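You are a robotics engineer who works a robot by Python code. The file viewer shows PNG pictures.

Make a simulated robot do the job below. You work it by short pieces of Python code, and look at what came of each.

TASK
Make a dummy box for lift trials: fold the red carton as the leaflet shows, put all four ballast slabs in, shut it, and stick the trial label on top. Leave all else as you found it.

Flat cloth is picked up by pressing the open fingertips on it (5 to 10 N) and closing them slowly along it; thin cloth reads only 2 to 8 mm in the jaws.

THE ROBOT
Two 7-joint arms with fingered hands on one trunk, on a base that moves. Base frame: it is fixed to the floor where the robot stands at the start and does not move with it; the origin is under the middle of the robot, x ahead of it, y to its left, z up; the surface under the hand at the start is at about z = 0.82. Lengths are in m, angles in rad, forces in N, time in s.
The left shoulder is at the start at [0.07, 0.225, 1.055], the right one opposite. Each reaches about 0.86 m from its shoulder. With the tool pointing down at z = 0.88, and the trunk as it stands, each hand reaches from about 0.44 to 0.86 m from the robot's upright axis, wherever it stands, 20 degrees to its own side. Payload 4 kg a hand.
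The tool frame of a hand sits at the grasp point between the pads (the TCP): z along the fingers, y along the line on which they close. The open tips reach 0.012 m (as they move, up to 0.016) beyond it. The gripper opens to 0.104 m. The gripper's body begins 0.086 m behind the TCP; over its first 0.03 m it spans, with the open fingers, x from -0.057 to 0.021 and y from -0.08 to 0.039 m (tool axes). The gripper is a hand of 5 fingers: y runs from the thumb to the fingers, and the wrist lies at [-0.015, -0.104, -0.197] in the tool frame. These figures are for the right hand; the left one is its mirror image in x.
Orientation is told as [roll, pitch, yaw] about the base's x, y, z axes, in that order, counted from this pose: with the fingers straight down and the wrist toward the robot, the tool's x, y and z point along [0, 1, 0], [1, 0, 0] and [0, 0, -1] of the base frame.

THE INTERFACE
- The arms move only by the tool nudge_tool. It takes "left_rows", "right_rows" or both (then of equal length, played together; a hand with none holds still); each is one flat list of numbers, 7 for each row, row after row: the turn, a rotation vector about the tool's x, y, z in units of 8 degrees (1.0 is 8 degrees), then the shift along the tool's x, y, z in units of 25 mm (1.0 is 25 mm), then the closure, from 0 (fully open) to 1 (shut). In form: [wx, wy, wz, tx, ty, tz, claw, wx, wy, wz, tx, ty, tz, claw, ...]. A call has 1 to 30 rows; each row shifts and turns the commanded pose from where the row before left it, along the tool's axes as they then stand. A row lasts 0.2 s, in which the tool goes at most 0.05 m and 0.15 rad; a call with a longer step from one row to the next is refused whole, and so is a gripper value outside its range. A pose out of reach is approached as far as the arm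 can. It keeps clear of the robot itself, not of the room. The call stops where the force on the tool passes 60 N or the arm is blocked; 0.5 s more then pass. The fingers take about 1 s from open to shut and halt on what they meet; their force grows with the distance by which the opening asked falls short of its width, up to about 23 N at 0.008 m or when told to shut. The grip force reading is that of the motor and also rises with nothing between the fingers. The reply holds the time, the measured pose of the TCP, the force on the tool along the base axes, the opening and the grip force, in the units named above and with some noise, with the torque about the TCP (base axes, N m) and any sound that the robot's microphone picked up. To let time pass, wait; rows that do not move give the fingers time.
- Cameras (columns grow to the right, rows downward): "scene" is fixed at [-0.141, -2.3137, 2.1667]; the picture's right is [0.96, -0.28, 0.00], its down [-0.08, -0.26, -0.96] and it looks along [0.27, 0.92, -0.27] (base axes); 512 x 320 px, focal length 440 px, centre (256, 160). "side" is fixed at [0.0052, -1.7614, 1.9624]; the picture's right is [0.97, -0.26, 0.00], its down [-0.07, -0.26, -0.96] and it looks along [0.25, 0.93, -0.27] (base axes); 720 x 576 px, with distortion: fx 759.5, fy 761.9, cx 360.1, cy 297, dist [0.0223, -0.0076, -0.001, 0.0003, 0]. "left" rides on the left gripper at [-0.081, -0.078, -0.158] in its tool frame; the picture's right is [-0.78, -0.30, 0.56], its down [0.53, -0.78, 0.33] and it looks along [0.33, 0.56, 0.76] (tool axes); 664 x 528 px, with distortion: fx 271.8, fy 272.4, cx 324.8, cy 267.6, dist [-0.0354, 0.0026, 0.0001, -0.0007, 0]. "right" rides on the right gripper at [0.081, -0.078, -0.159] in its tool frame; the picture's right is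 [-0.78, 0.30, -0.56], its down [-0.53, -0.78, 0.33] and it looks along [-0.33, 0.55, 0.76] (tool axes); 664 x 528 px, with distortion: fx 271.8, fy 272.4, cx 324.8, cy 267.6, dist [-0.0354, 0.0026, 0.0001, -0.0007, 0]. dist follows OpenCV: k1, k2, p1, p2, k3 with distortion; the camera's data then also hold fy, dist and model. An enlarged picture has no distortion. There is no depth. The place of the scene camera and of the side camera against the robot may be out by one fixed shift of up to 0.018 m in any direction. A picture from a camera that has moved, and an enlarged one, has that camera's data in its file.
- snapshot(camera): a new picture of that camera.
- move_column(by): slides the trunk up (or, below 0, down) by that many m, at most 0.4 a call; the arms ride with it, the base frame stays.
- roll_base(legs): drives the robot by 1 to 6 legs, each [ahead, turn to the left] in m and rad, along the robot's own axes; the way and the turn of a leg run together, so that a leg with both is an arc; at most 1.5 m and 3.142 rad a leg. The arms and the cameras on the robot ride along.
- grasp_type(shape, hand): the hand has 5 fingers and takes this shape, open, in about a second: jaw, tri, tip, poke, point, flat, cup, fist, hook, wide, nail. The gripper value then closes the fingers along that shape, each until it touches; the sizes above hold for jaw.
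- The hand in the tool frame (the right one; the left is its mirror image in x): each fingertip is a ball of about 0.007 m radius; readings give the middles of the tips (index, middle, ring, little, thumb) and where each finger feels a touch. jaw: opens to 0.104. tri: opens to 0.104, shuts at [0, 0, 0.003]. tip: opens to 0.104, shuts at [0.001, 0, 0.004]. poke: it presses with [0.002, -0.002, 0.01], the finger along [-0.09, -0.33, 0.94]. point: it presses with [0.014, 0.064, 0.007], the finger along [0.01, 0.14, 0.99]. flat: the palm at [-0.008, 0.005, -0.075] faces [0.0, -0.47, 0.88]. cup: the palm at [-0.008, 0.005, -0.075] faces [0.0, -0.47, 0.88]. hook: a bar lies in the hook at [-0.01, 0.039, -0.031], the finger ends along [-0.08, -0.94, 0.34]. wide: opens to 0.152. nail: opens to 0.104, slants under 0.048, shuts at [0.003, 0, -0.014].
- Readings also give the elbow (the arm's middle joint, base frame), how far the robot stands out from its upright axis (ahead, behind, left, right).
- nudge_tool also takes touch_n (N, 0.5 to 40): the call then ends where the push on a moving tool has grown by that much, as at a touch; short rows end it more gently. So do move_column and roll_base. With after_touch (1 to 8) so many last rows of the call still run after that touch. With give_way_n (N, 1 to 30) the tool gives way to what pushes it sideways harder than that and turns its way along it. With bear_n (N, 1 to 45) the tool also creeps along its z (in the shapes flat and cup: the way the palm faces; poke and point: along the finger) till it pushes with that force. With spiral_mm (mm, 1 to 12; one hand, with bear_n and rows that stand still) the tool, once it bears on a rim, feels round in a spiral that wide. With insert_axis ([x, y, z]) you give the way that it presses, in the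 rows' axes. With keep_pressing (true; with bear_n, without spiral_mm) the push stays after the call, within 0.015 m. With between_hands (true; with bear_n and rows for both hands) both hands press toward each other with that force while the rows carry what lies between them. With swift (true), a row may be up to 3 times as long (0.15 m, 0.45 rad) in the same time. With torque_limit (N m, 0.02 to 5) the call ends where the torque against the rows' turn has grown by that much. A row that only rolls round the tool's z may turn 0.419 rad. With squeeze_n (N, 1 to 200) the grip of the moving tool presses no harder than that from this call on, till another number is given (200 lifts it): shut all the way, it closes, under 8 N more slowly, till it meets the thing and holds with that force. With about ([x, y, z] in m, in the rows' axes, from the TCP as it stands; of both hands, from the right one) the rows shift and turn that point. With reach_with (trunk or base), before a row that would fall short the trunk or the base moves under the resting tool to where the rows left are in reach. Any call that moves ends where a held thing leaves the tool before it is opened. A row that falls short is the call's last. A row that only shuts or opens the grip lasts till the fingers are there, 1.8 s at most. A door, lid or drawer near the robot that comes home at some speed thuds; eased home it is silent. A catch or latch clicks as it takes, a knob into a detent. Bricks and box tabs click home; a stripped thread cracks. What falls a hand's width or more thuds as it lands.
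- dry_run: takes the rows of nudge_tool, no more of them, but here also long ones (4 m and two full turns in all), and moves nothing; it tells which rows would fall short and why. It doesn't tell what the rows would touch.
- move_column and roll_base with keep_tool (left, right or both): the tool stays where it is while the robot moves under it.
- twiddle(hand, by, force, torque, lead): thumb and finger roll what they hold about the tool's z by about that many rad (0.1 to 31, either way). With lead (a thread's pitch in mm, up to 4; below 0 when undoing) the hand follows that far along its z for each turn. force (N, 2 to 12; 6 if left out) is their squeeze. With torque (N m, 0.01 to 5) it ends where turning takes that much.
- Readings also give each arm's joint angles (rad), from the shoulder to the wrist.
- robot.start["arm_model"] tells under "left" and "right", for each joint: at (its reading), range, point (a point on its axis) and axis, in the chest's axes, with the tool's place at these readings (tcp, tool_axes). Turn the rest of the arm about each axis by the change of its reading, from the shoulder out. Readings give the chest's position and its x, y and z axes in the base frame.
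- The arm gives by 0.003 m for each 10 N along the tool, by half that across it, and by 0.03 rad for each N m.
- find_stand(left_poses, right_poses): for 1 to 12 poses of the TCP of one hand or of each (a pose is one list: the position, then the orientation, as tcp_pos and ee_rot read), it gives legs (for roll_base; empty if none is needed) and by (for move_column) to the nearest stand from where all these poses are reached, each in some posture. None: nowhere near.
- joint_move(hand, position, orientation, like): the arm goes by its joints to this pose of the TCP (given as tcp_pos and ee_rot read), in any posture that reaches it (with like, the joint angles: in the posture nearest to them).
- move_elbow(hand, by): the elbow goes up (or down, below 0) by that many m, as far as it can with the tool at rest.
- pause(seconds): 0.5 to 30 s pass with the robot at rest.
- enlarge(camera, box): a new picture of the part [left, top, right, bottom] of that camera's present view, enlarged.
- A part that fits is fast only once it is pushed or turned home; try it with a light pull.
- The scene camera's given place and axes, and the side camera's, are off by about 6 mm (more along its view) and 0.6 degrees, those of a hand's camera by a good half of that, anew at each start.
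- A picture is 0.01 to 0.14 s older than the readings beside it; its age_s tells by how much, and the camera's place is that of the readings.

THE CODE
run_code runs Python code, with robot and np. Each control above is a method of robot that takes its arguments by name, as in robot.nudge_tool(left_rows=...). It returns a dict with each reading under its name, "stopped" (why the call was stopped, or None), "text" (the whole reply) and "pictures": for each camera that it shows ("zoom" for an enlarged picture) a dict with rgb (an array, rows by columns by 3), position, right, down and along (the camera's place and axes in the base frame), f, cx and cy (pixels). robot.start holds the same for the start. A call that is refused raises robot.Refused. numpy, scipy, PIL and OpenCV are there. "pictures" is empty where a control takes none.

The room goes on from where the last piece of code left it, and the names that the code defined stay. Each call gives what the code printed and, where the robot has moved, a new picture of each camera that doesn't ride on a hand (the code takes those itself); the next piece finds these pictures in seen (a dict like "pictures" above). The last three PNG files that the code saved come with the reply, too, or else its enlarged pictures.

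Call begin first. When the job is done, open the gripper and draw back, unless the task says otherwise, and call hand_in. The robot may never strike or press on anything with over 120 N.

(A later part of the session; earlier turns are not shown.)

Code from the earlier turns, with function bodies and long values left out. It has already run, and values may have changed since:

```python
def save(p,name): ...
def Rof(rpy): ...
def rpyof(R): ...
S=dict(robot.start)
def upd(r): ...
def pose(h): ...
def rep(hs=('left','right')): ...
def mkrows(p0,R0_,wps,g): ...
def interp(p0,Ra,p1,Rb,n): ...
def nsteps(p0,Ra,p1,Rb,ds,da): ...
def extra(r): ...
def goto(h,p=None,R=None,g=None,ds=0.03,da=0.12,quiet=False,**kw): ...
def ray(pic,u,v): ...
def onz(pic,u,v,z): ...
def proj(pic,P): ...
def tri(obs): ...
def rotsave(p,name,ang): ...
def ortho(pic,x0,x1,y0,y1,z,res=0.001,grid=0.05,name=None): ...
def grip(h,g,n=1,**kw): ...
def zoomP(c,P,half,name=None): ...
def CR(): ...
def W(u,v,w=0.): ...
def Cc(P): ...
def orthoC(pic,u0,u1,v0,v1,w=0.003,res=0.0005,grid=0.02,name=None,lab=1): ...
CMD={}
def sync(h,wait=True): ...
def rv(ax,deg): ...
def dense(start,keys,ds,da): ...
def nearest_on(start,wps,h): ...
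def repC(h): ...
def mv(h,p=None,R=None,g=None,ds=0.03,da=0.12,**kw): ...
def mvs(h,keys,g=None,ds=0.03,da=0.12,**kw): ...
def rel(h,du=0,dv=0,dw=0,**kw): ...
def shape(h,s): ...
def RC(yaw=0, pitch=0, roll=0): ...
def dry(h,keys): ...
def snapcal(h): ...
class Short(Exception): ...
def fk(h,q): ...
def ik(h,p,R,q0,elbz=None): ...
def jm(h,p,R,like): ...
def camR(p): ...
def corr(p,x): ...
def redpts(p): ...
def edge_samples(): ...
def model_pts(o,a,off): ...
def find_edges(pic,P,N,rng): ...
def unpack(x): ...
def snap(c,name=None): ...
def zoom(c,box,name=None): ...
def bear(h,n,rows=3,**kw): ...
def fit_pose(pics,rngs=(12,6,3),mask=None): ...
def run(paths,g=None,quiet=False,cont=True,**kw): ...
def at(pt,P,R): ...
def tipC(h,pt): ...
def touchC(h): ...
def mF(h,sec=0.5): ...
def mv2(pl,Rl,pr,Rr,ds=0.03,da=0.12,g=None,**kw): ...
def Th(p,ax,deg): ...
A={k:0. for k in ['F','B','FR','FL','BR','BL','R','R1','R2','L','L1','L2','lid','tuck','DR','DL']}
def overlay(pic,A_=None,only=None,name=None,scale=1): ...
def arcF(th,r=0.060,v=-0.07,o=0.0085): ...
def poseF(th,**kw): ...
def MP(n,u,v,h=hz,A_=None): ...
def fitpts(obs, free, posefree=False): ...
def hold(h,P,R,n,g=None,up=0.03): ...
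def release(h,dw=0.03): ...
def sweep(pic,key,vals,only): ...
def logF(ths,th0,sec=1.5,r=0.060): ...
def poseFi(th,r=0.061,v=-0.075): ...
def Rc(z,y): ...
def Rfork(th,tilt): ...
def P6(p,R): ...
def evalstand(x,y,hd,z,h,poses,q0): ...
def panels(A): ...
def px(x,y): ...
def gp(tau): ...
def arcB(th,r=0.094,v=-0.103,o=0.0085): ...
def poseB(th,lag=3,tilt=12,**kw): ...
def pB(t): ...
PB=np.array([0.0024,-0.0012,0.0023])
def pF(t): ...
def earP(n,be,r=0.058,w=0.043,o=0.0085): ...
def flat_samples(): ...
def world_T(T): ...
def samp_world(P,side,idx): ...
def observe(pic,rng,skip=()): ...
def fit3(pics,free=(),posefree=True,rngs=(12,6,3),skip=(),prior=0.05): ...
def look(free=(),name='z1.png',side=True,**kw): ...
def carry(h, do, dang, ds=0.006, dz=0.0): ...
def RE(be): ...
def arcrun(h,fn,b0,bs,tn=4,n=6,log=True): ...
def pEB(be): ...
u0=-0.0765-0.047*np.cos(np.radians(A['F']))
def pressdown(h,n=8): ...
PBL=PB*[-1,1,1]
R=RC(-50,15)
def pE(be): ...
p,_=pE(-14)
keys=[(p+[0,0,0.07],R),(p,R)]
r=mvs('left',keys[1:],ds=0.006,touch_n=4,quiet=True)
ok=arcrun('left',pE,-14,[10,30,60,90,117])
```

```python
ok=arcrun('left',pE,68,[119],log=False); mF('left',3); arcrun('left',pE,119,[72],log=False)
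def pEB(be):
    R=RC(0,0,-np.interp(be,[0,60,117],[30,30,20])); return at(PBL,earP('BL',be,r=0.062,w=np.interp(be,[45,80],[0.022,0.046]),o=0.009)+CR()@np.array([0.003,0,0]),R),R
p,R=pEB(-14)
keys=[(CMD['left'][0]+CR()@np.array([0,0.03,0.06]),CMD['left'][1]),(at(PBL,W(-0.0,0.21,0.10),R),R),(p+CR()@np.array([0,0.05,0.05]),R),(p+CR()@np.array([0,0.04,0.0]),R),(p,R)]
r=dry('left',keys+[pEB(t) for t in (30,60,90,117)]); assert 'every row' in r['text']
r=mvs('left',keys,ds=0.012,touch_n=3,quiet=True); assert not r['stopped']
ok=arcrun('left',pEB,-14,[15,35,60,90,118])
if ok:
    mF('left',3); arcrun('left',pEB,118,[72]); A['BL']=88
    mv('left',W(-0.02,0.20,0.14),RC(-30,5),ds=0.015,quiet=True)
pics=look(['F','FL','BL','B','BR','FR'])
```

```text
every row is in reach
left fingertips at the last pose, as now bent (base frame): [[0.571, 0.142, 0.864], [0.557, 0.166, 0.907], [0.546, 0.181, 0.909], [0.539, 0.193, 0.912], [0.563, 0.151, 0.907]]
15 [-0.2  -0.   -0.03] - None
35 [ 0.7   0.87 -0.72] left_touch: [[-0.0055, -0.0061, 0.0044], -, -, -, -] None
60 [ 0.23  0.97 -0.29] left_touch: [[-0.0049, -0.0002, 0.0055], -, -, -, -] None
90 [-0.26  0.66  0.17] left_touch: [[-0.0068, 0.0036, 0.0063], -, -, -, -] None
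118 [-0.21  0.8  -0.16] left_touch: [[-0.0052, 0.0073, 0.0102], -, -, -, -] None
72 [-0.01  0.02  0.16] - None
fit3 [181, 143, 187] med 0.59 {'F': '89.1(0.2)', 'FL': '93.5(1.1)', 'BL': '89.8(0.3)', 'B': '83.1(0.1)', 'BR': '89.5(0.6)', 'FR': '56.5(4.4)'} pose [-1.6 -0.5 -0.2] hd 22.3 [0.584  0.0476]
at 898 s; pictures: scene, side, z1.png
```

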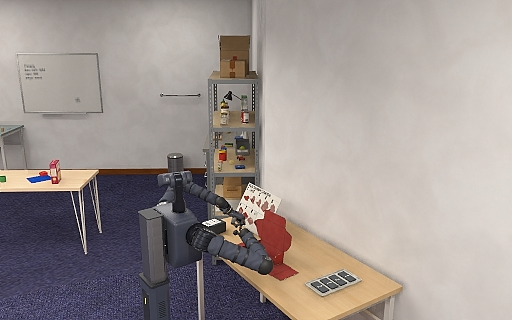

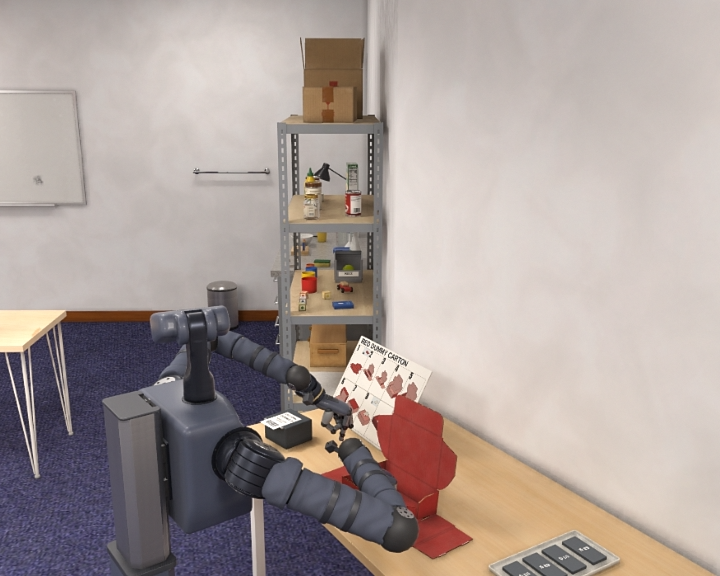

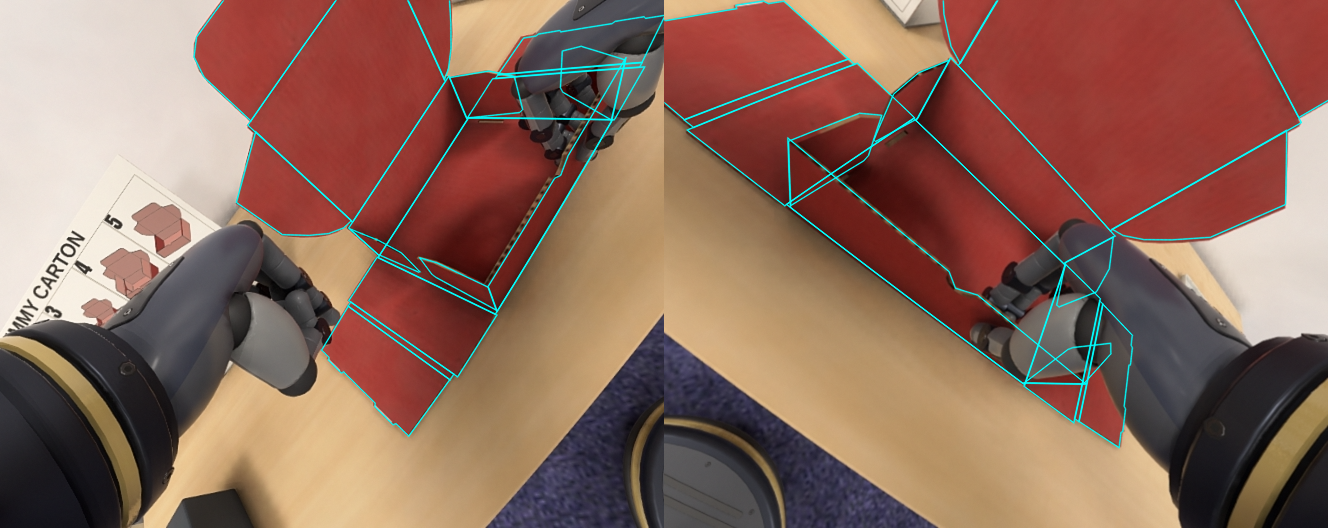

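```python
A['FR']=88
shape('left','nail'); grip('left',0.55); grip('left',0.55); print(S['left_fingertips'])
TBL=np.array([-0.001,-0.031,-0.0143])
def SP(sv,s,w,u=-0.015): return W(u,sv*(0.116-s),w)
R=RC(-90,30)
pre=at(TBL,SP(1,-0.165,0.07),R),R
def pA(psi,sv=1,TBx=TBL,u=-0.015):
    Rr=np.interp(psi,[15,60,100],[0.131,0.129,0.127]); t=np.radians(psi-3.7)
    R=RC(-90*sv,np.interp(psi,[15,60,100],[30,12,5])); return at(TBx,SP(sv,-Rr*np.cos(t),0.0015+Rr*np.sin(t),u),R),R
r=dry('left',[pre,(at(TBL,SP(1,-0.165,0.022),R),R),(at(TBL,SP(1,-0.130,0.022),R),R)]+[pA(t) for t in (20,50,80,105)])
mv('left',*pre,quiet=True); print(S['left_elbow'],S['left_joint angles'])
G0=(CMD['right'][0]+[0,0,0.0024],CMD['right'][1])
def tilted(G,tau,k=0.6):
    piv=W(0.078,0,0); ax=CR()@[0,1,0]
    return piv+rv(ax,tau)@(G[0]-piv), rv(ax,tau*k)@G[1]
mvs('right',[tilted(G0,t) for t in (0,6,12,17,22)],ds=0.005,da=0.03,cont=False)
A['tilt']=22
pics=look(['tilt','B','L'],rngs=(20,12,6,3))
```

```text
[[-0.0008, 0.0296, -0.0139], [0.0087, -0.0033, -0.0478], [0.0254, -0.007, -0.0568], [0.0366, -0.009, -0.0617], [-0.0006, -0.0307, -0.0153]]
every row is in reach
left fingertips at the last pose, as now bent (base frame): [[0.559, 0.07, 0.949], [0.555, 0.107, 0.979], [0.568, 0.117, 0.988], [0.578, 0.124, 0.993], [0.536, 0.126, 0.945]]
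[0.1171, 0.4312, 1.0783] [1.134, 0.902, -1.358, 1.269, 2.581, -1.143, -1.627]
right C [-46.9 -34.9 100.1] err [-1.9  0.3 -1.6] aerr 0.4 F [-0.  -0.3  0. ] w 0.0 gf 23.0
    right_touch: [[0.0069, -0.0002, 0.0045], [-0.0101, -0.0022, 0.0021], [-0.0271, -0.0041, 0.0001], -, [0.0, -0.004, 0.0025]]
fit3 [195, 176, 156] med 0.60 {'tilt': '20.5(0.1)', 'B': '83.5(0.1)', 'L': '-0.0(0.1)'} pose [3.3 0.8 0.1] hd 22.4 [0.5868 0.0496]
at 908 s; pictures: scene, side, z1.png
```

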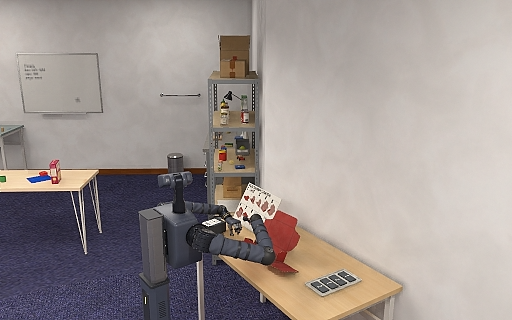

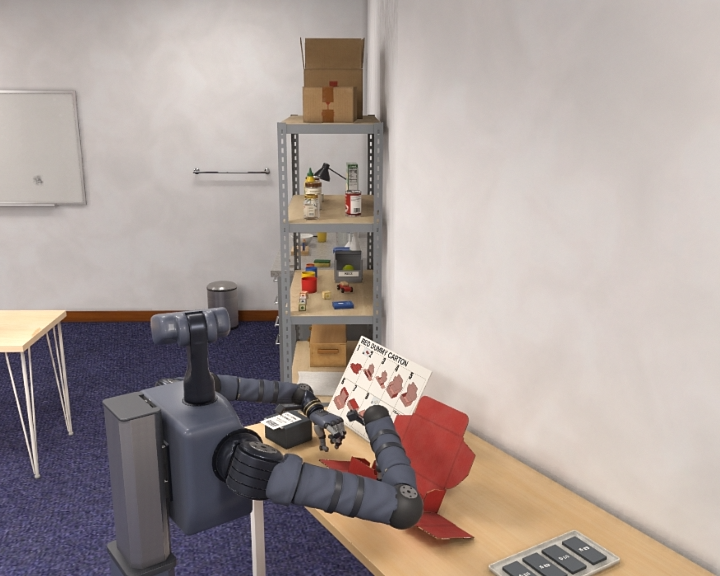

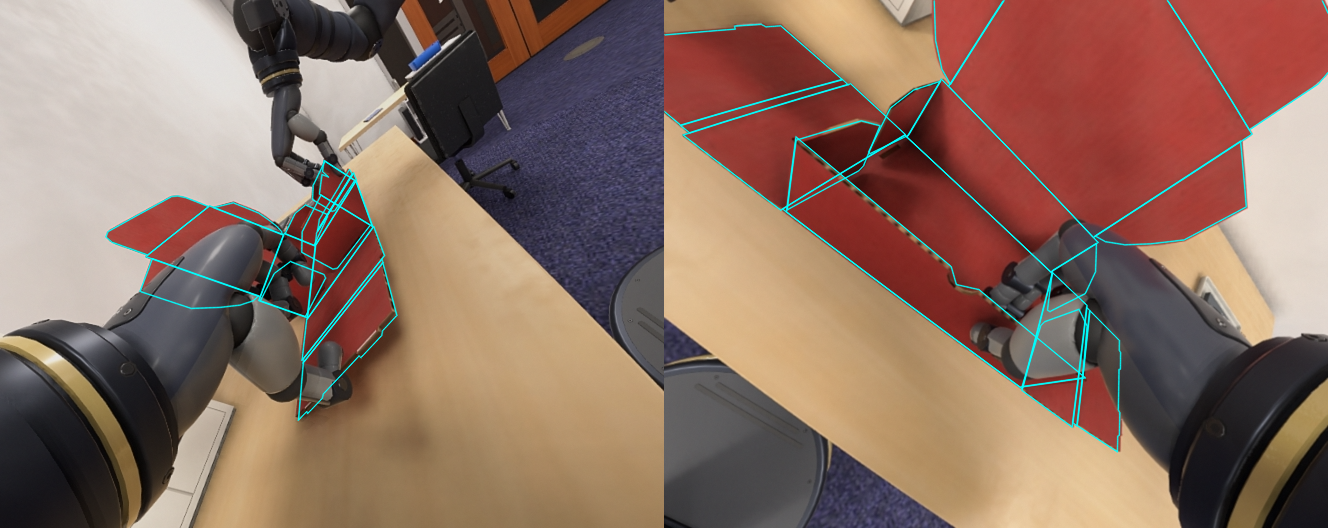

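```python
R=RC(-90,30)
r=mvs('left',[(at(TBL,SP(1,-0.165,0.0215),R),R),(at(TBL,SP(1,-0.130,0.0215),R),R)],ds=0.005,touch_n=2.5); assert not r['stopped']
print(tipC('left',TBL),S['left_elbow'])
mvs('right',[tilted(G0,t) for t in (17,12,6,2)],ds=0.005,da=0.03,cont=False)
mv('right',*G0,ds=0.002,cont=False,quiet=True)
bear('right',10,rows=6)
A['tilt']=0;A['L']=12
pics=look(['tilt','L','L1','F'],rngs=(20,12,6,3)); print(touchC('left'),mF('left'))
```

```text
left C [-13.7 212.   23.6] err [ 0.3 -0.  -1. ] aerr 0.2 F [ 1.  -0.3 -0.4] w 0.0458 gf 0.1
    right_touch: [[0.0067, -0.0003, 0.0043], [-0.0106, -0.0015, 0.0028], [-0.0265, -0.0043, 0.0008], -, [0.0, -0.0046, 0.0025]]
[-14.7 246.   20.4] [0.1311, 0.408, 1.0326]
right C [-75.9 -36.8  51.6] err [-0.2 -1.  -2. ] aerr 0.3 F [-0.6  1.2  0.2] w 0.0 gf 23.2
    left_touch: [-, -, -, -, [-0.0018, -0.0257, -0.0199]] | right_touch: [[0.0066, 0.0003, 0.0034], [-0.0099, -0.0028, 0.0031], [-0.0259, -0.0049, -0.0001], -, [-0.0006, -0.0041, 0.0022]]
right C [-77.9 -36.5  46.6] err [-0.3 -0.6  3. ] aerr 0.3 F [0.5 0.3 9.7] w 0.0 gf 23.1
    left_mean force: [-0.21, -0.1, -0.71] | left_touch: [-, -, -, -, [-0.0008, -0.0263, -0.0201]] | right_mean force: [0.29, 0.19, 8.08] | right_touch: [[0.0074, -0.0004, 0.0041], [-0.0094, -0.0036, 0.0024], [-0.0257, -0.0047, -0.0003], -, [0.0006, -0.0045, 0.0029]] | right joints allow a turn about the tool's z of: [1.745, -4.014]
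fit3 [219, 155, 183] med 0.54 {'tilt': '0.5(0.1)', 'L': '8.1(0.5)', 'L1': '8.0(1.1)', 'F': '90.6(0.2)'} pose [-4.2  0.2 -0.9] hd 21.5 [0.5829 0.0482]
left_touch: [-, -, -, -, [-0.0009, -0.0261, -0.0214]] [-0.17  0.24 -0.56]
at 919 s; pictures: scene, side, z1.png
```

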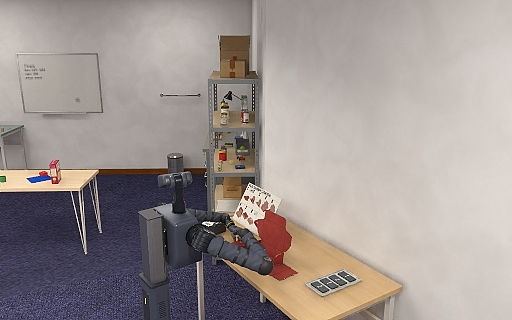

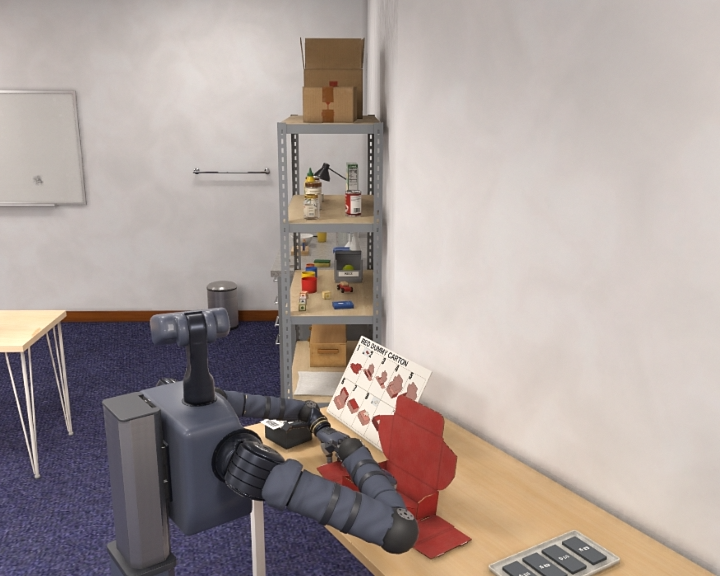

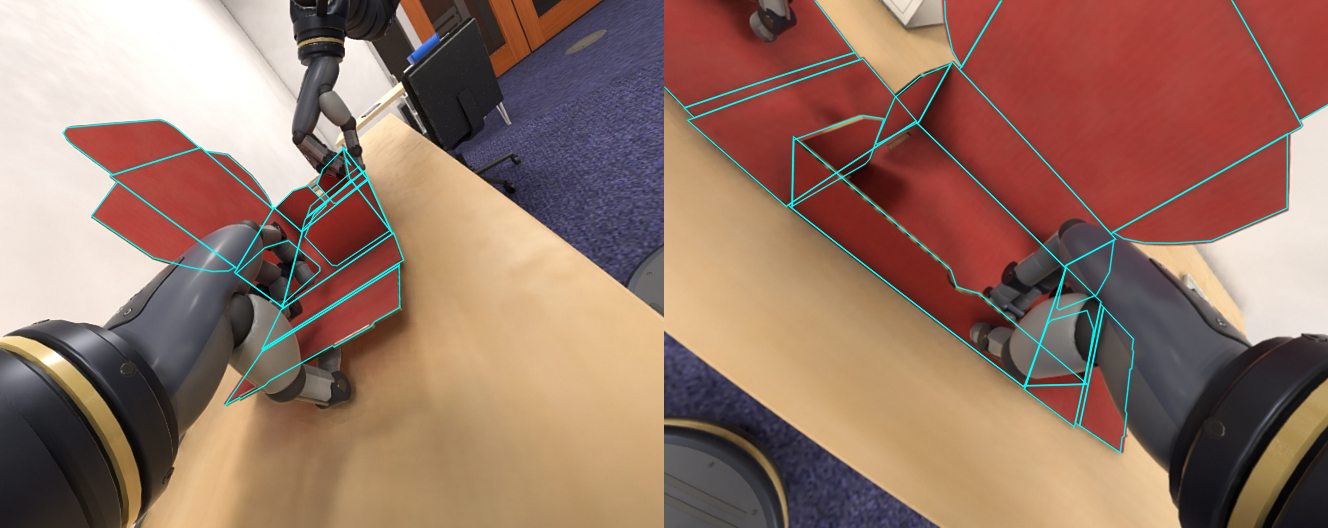

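```python
ok=arcrun('left',pA,14,[30,50],tn=4)
A.update(L=42,L1=10,L2=10)
pics=look(['L','L1','L2','tilt','roll'],rngs=(25,12,6,3),name='z1.png',prior=0.2)
if ok:
    ok=arcrun('left',pA,50,[70,88],tn=4)
    A['L']+=38
    pics=look(['L','L1','L2','tilt','roll'],rngs=(25,12,6,3),name='z2.png',prior=0.2)
```

```text
30 [ 0.01  0.29 -0.86] left_touch: [-, -, -, -, [-0.0004, -0.0245, -0.0179]] None
50 [ 0.14  0.6  -0.77] left_touch: [-, -, -, -, [-0.0008, -0.0249, -0.0159]] None
fit3 [199, 154, 183] med 0.57 {'L': '41.6(0.5)', 'L1': '7.6(5.4)', 'L2': '5.4(7.0)', 'tilt': '0.5(0.1)', 'roll': '-0.0(0.1)'} pose [-0.3 -0.5  0. ] hd 21.5 [0.5828 0.0476]
70 [-0.18  0.57 -0.22] left_touch: [-, -, -, -, [-0.0016, -0.0253, -0.0147]] None
88 [-0.06  1.01 -0.21] left_touch: [-, -, -, -, [-0.0015, -0.0243, -0.0125]] None
fit3 [156, 149, 178] med 0.64 {'L': '81.5(0.3)', 'L1': '7.6(2.9)', 'L2': '5.6(2.9)', 'tilt': '0.4(0.1)', 'roll': '-0.1(0.1)'} pose [ 0.2  0.2 -0.2] hd 21.4 [0.5829 0.0479]
at 935 s; pictures: scene, side, z1.png, z2.png
```

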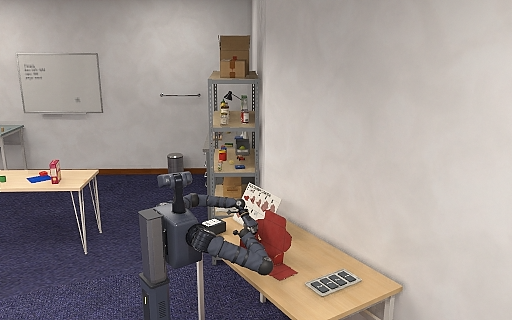

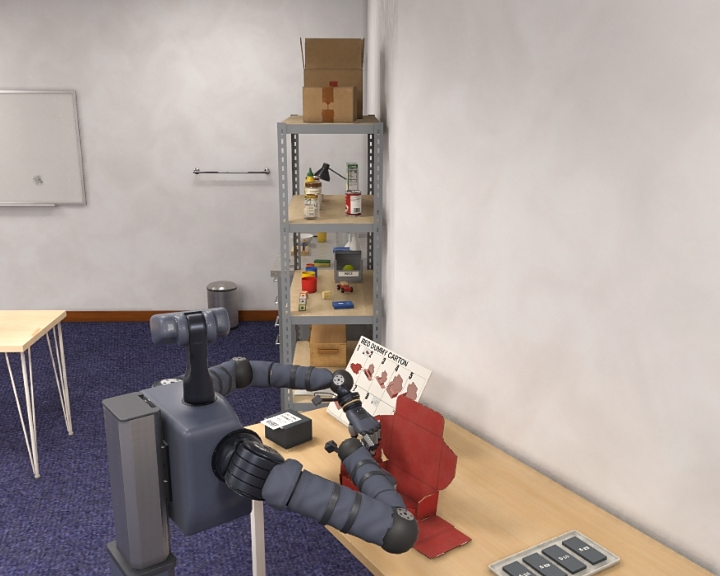

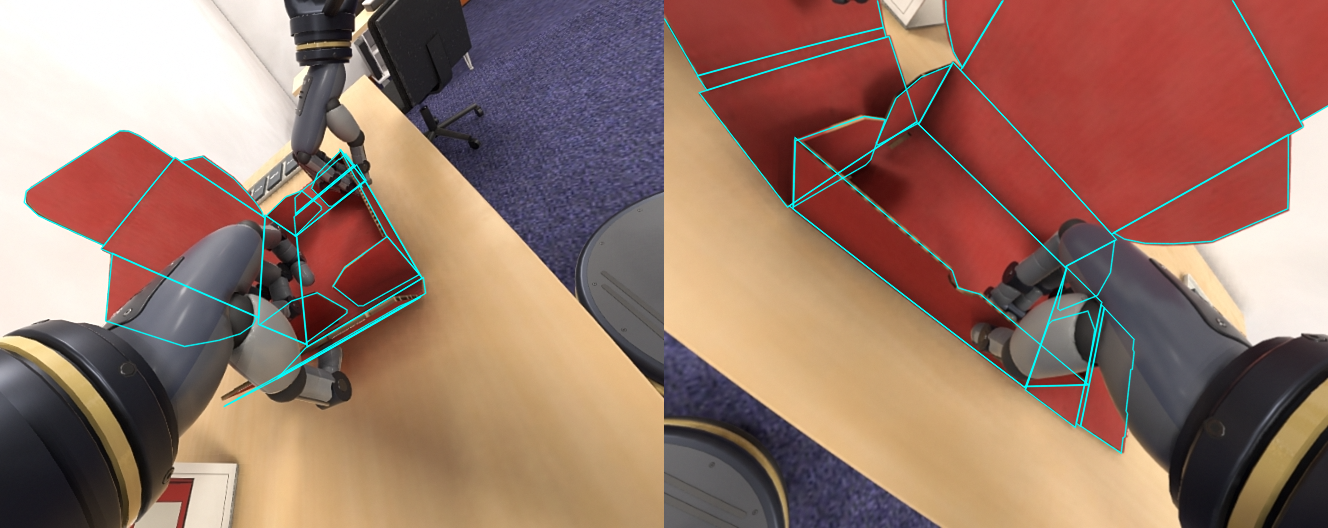

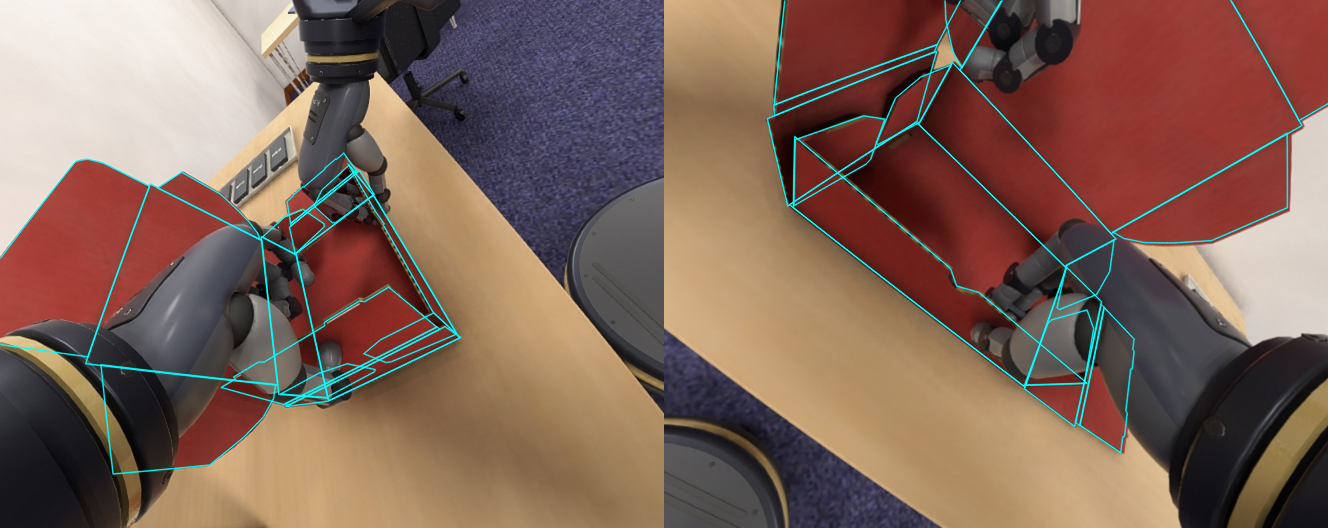

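```python
def rollP(sv,ga,r,u,piv=(0.005,0.073),o=0.0085):
    t=np.radians(ga); return SP(sv,piv[0]-r*np.cos(t)-o*np.sin(t),piv[1]+r*np.sin(t)-o*np.cos(t),u)
def pBs(ga,sv=1,TBx=TBL):
    R=RC(-90*sv,np.interp(ga,[90,180],[6,-8])); return at(TBx,rollP(sv,ga,np.interp(ga,[90,150],[0.053,0.046]),np.interp(ga,[90,140],[-0.015,0.003])),R),R
r=dry('left',[pBs(t) for t in (100,130,160,185)]); assert 'every row' in r['text']
ok=arcrun('left',pBs,85,[105,125,145],tn=6)
A.update(L=91,L1=32,L2=22)
pics=look(['L','L1','L2','tilt','roll'],rngs=(25,12,6,3),name='z1.png',prior=0.2)
z=zoomP('right',SP(1,0.005,0.06,-0.05),60,'z2.png')
```

```text
every row is in reach
left fingertips at the last pose, as now bent (base frame): [[0.585, 0.054, 0.887], [0.584, 0.084, 0.924], [0.597, 0.092, 0.934], [0.608, 0.098, 0.94], [0.563, 0.11, 0.896]]
105 [-0.46  1.89 -0.35] left_touch: [-, -, -, -, [0.0021, -0.0257, -0.006]] None
125 [-0.82  2.34  1.45] left_touch: [-, -, -, -, [0.0024, -0.0256, -0.0056]] None
145 [-0.22  1.85  1.89] left_touch: [-, -, -, -, [0.0026, -0.0262, -0.0066]] None
fit3 [104, 111, 167] med 0.64 {'L': '91.2(0.5)', 'L1': '42.5(4.9)', 'L2': '15.0(5.0)', 'tilt': '-0.0(0.1)', 'roll': '-0.3(0.1)'} pose [ 1.2 -2.6 -0.6] hd 20.7 [0.5849 0.0459]
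at 942 s; pictures: scene, side, z1.png, z2.png
```

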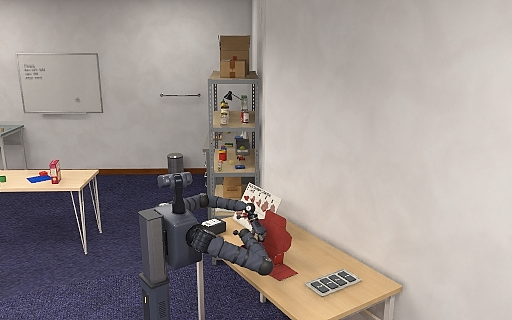

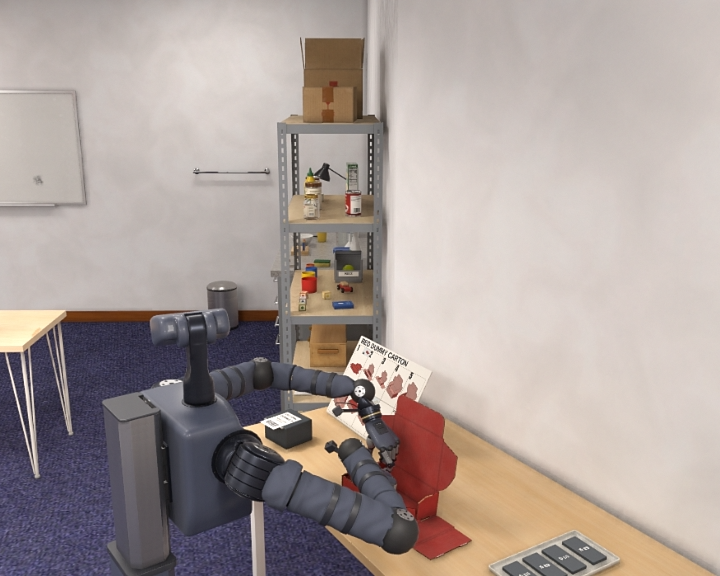

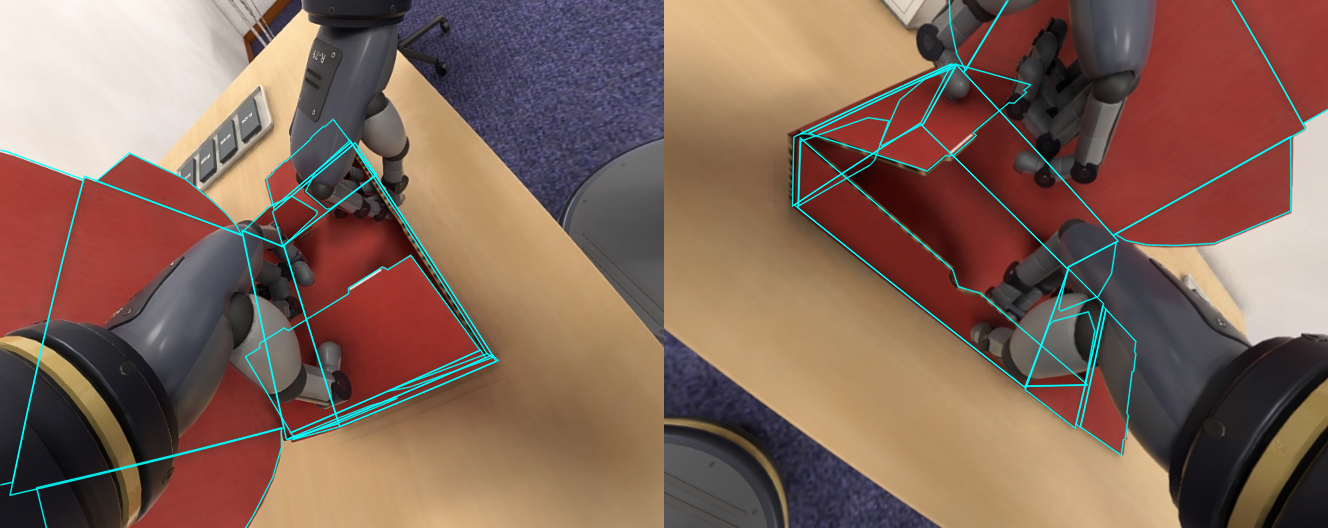

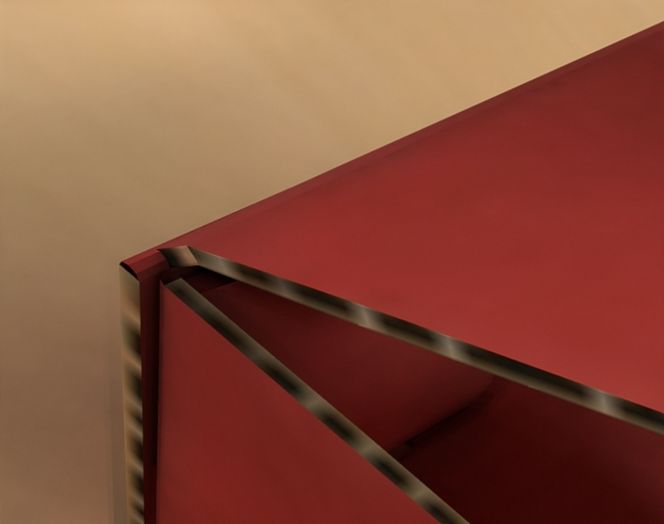

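```python
rel('right',du=-0.002,ds=0.001,cont=False,quiet=True)
ok=arcrun('left',pBs,145,[165,185],tn=6)
A.update(L=89,L1=70,L2=25)
print(mF('left',2))
pics=look(['L','L1','L2','F'],rngs=(15,8,4,3),name='z1.png',prior=0.2)
z=zoomP('right',SP(1,0.005,0.06,-0.05),60,'z2.png')
```

```text
165 [-0.37  0.26  2.24] left_touch: [-, -, -, -, [0.0025, -0.0261, -0.0061]] None
185 [0.13 0.38 1.72] left_touch: [-, -, -, -, [0.0021, -0.0254, -0.0069]] None
[-0.38 -0.29  1.51]
fit3 [92, 111, 163] med 0.44 {'L': '88.9(0.4)', 'L1': '74.1(3.6)', 'L2': '24.7(3.9)', 'F': '88.9(0.2)'} pose [-0.3 -0.7 -0. ] hd 20.7 [0.5849 0.0451]
at 950 s; pictures: scene, side, z1.png, z2.png
```

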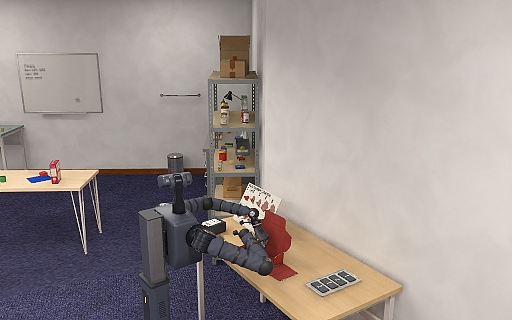

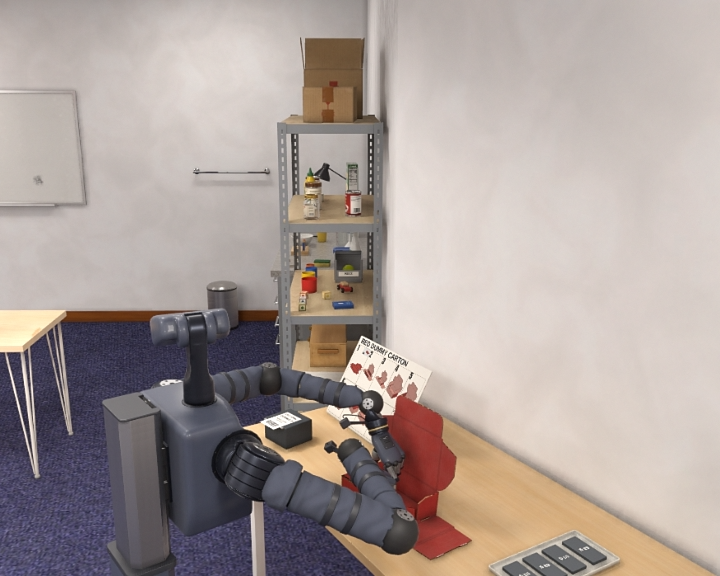

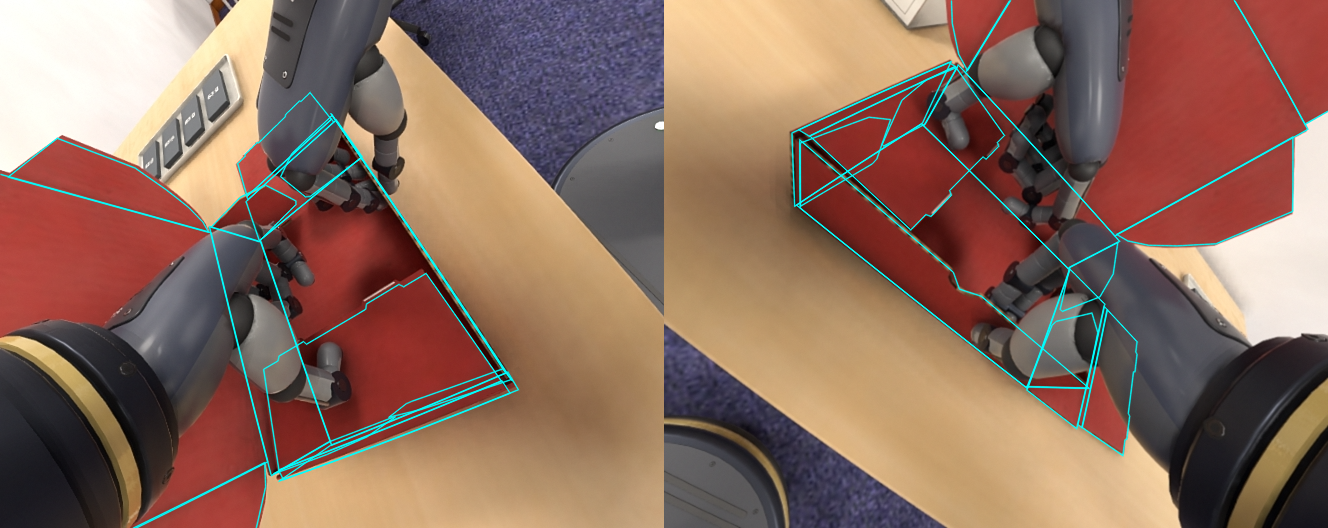

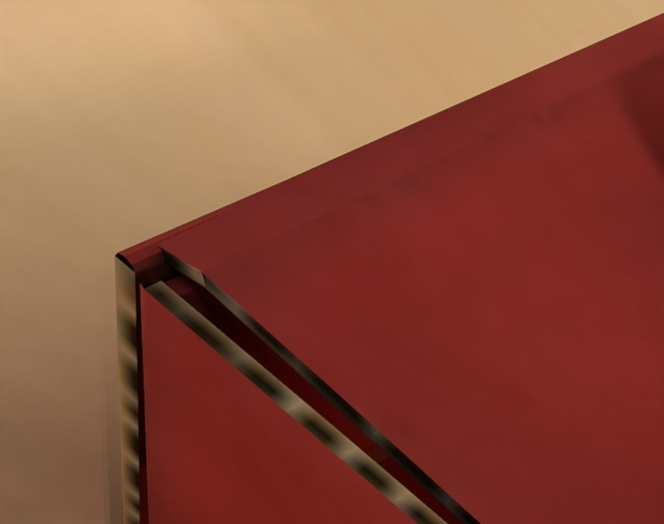

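```python
R=CMD['left'][1]
keys=[pBs(t) for t in (165,145,125,105)]+[(at(TBL,SP(1,-0.030,0.122,-0.012),RC(-90,6)),RC(-90,6)),(at(TBL,SP(1,-0.045,0.125,-0.012),RC(-90,6)),RC(-90,6)),(at(TBL,SP(1,-0.05,0.18,-0.012),RC(-90,6)),RC(-90,6))]
r=mvs('left',keys,ds=0.006,touch_n=5,quiet=True); print(r['stopped'])
mv('left',SP(1,-0.10,0.17,-0.015),RC(-90,15),quiet=True)
shape('left','jaw')
JT={}
for g in [0.3,0.5,0.7,0.85]:
    grip('left',g); JT[g]=np.array(S['left_fingertips']); print(g,S['left_width'],S['left_fingertips'])
A.update(L=64,L1=46,L2=0)
pics=look(['L','L1','L2','FL','BL'],rngs=(25,12,6,3),name='z1.png',prior=0.2)
```

```text
None
0.3 0.0723 [[-0.0063, 0.0433, 0.0033], [0.0102, 0.0443, 0.0037], [0.0276, 0.0441, -0.0003], [0.0415, 0.0442, -0.0134], [0.0001, -0.043, 0.0029]]
0.5 0.0522 [[-0.0059, 0.0331, 0.0038], [0.0109, 0.0333, 0.0038], [0.0266, 0.0338, 0.0005], [0.0419, 0.0349, -0.0121], [-0.0001, -0.0332, 0.0033]]
0.7 0.0306 [[-0.006, 0.022, 0.0035], [0.0104, 0.0233, 0.004], [0.0271, 0.0238, -0.0009], [0.0426, 0.0244, -0.0118], [-0.0005, -0.0233, 0.0031]]
0.85 0.0155 [[-0.0056, 0.0153, 0.0039], [0.0114, 0.0149, 0.0039], [0.0262, 0.0143, -0.0005], [0.0428, 0.0167, -0.012], [-0.0003, -0.0155, 0.0036]]
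fit3 [155, 122, 186] med 0.53 {'L': '63.1(0.4)', 'L1': '49.1(3.7)', 'L2': '13.5(4.2)', 'FL': '93.7(5.0)', 'BL': '88.1(0.4)'} pose [-3.4  3.7  1.2] hd 21.9 [0.5804 0.0474]
at 966 s; pictures: scene, side, z1.png
```

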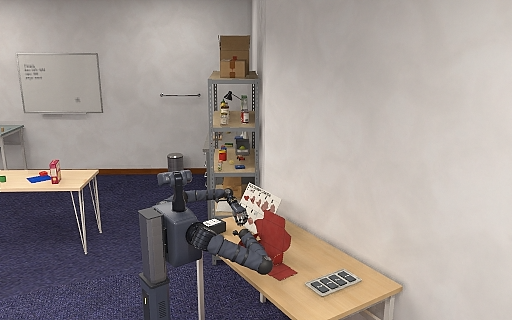

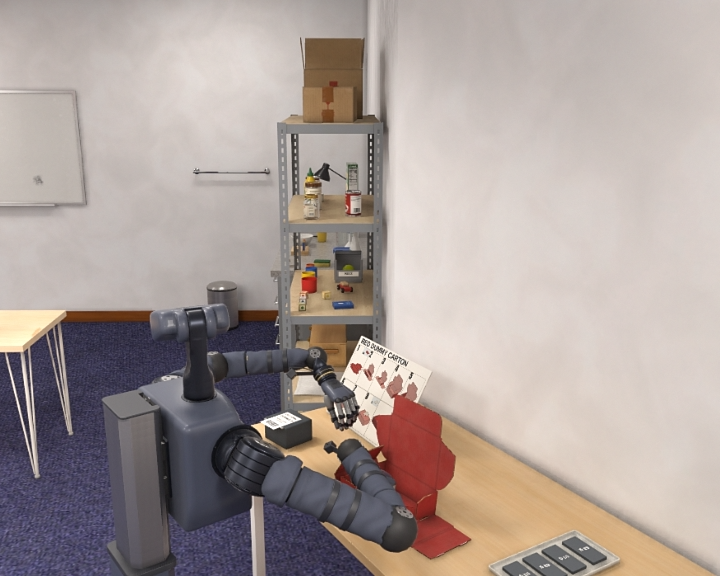

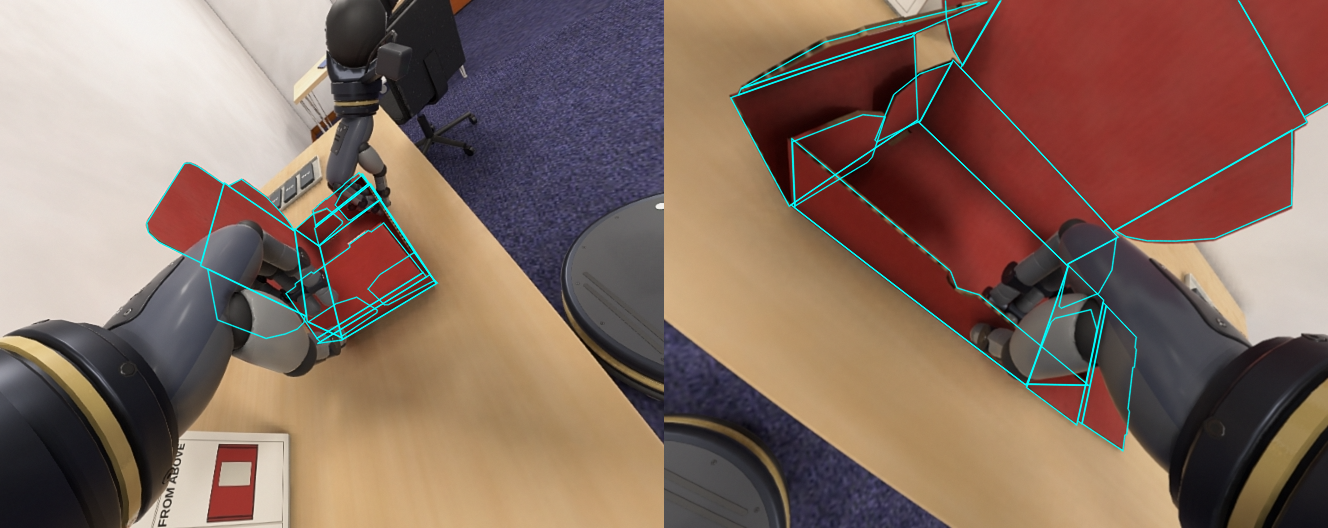

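```python
def jawpose(sv,Pf,Pt,u):
    Pf=np.array(Pf,float)/1000;Pt=np.array(Pt,float)/1000; d=Pf-Pt; D=np.linalg.norm(d); pit=np.degrees(np.arctan2(d[1],d[0]))
    R=RC(-90*sv,pit); m=(Pf+Pt)/2
    return at([0,0,0.0035],SP(sv,m[0],m[1],u),R),R,float(np.clip((0.1185-D)/0.104,0,1))
KC=[((-24,112),(-70,64)),((-12,105),(-58,57)),((10,103),(-30,55)),((28,97),(-14,52)),((40,86),(-9.5,46)),((43.2,67.2),(-9,42)),((38,52),(-9,38)),((26.8,40.6),(-9,36)),((15,35.5),(-8.7,35.5))]
def jawseg(h,sv,k0,k1,u=-0.008,n=7,tn=8,**kw):
    wps=[];gs=[]
    for t in np.linspace(0,1,n+1)[1:]:
        p,R,g=jawpose(sv,np.array(k0[0])*(1-t)+np.array(k1[0])*t,np.array(k0[1])*(1-t)+np.array(k1[1])*t,u); wps.append((p,R)); gs.append(g)
    r=run({h:wps},g={h:gs},touch_n=tn,quiet=True,cont=True,**kw); snd=[e for e in extra(r).split(' | ') if 'sound' in e or 'click' in e]
    print(k1,'F',mF(h,0.5),'w',S[h+'_width'],'want %.4f'%(0.104*(1-gs[-1])),'gf',S[h+'_grip_force'],touchC(h),snd,r['stopped'] and 'STOP')
    return not r['stopped']
p,R,g=jawpose(1,*KC[0],-0.008)
r=dry('left',[(p+[0,0,0.02],R)]+[jawpose(1,*k,-0.008)[:2] for k in KC]); assert 'every row' in r['text']
mv('left',p+CR()@[0,0.03,0.03],R,g=g,quiet=True,squeeze_n=12); mv('left',p,R,ds=0.008,quiet=True); print(S['left_elbow'])
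for i in range(4):
    if not jawseg('left',1,KC[i],KC[i+1]): break
A.update(L=88,L1=65,L2=20)
pics=look(['L','L1','L2'],rngs=(15,8,4,3),name='z1.png',prior=0.2); print(S['left_elbow'])
```

```text
every row is in reach
left fingertips at the last pose, as now bent (base frame): [[0.531, 0.134, 0.852], [0.547, 0.14, 0.852], [0.562, 0.146, 0.856], [0.577, 0.15, 0.868], [0.525, 0.165, 0.853]]
[0.1383, 0.3833, 1.0094]
((-12, 105), (-58, 57)) F [-0.04  0.05  0.03] w 0.0506 want 0.0520 gf 0.0 - [] None
((10, 103), (-30, 55)) F [0.46 0.03 0.62] w 0.0478 want 0.0480 gf 0.0 left_touch: [-, [0.0068, 0.03, 0.0126], -, -, -] [] None
((28, 97), (-14, 52)) F [0.16 0.27 0.66] w 0.0478 want 0.0471 gf 0.1 left_touch: [-, [0.0109, 0.0294, 0.0115], -, -, -] [] None
((40, 86), (-9.5, 46)) F [0.12 0.41 1.81] w 0.0493 want 0.0491 gf 0.1 left_touch: [-, [0.0126, 0.0311, 0.0121], -, -, -] [] None
fit3 [136, 117, 173] med 0.56 {'L': '87.7(0.4)', 'L1': '76.2(6.5)', 'L2': '13.8(7.1)'} pose [ 0.2 -1.2 -0.1] hd 21.8 [0.581  0.0463]
[0.1644, 0.3651, 1.0021]
at 979 s; pictures: scene, side, z1.png
```

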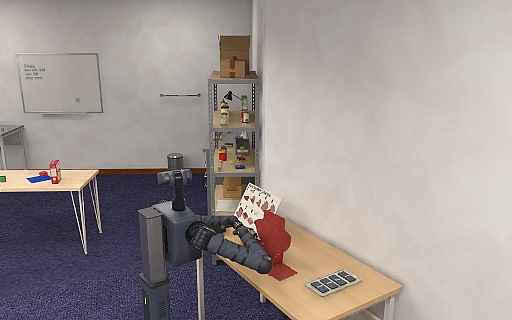

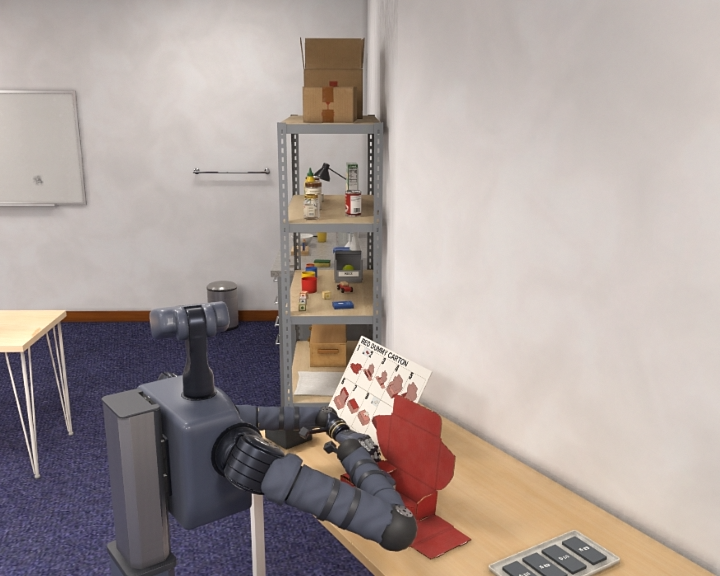

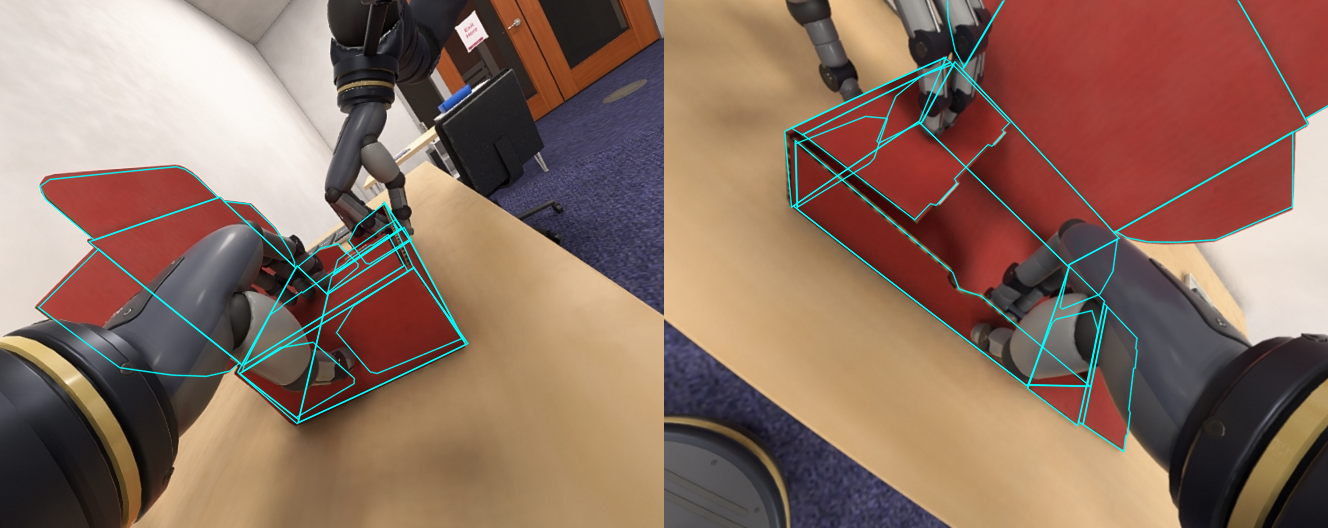

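```python
for i in (4,5):
    if not jawseg('left',1,KC[i],KC[i+1]): break
A.update(L=88,L1=90,L2=48)
pics=look(['L','L1','L2','B'],rngs=(15,8,4,3),name='z1.png',prior=0.2)
z=zoomP('right',SP(1,0.005,0.05,-0.03),90,'z2.png')
```

```text
((43.2, 67.2), (-9, 42)) F [0.18 0.61 2.78] w 0.0418 want 0.0435 gf 0.8 left_touch: [[-0.0067, 0.0224, 0.0081], -, -, -, [0.0003, -0.0224, 0.0063]] [] None
((38, 52), (-9, 38)) F [-0.84  1.18  4.01] w 0.0338 want 0.0345 gf 1.0 left_touch: [[-0.0061, 0.0188, 0.0067], -, [0.0267, 0.0175, 0.0026], -, [0.0001, -0.0169, 0.0053]] [] None
fit3 [107, 84, 169] med 0.44 {'L': '89.9(0.6)', 'L1': '89.8(3.8)', 'L2': '46.6(3.7)', 'B': '86.5(0.1)'} pose [0.3 0.5 0. ] hd 21.8 [0.5811 0.0469]
at 984 s; pictures: scene, side, z1.png, z2.png
```

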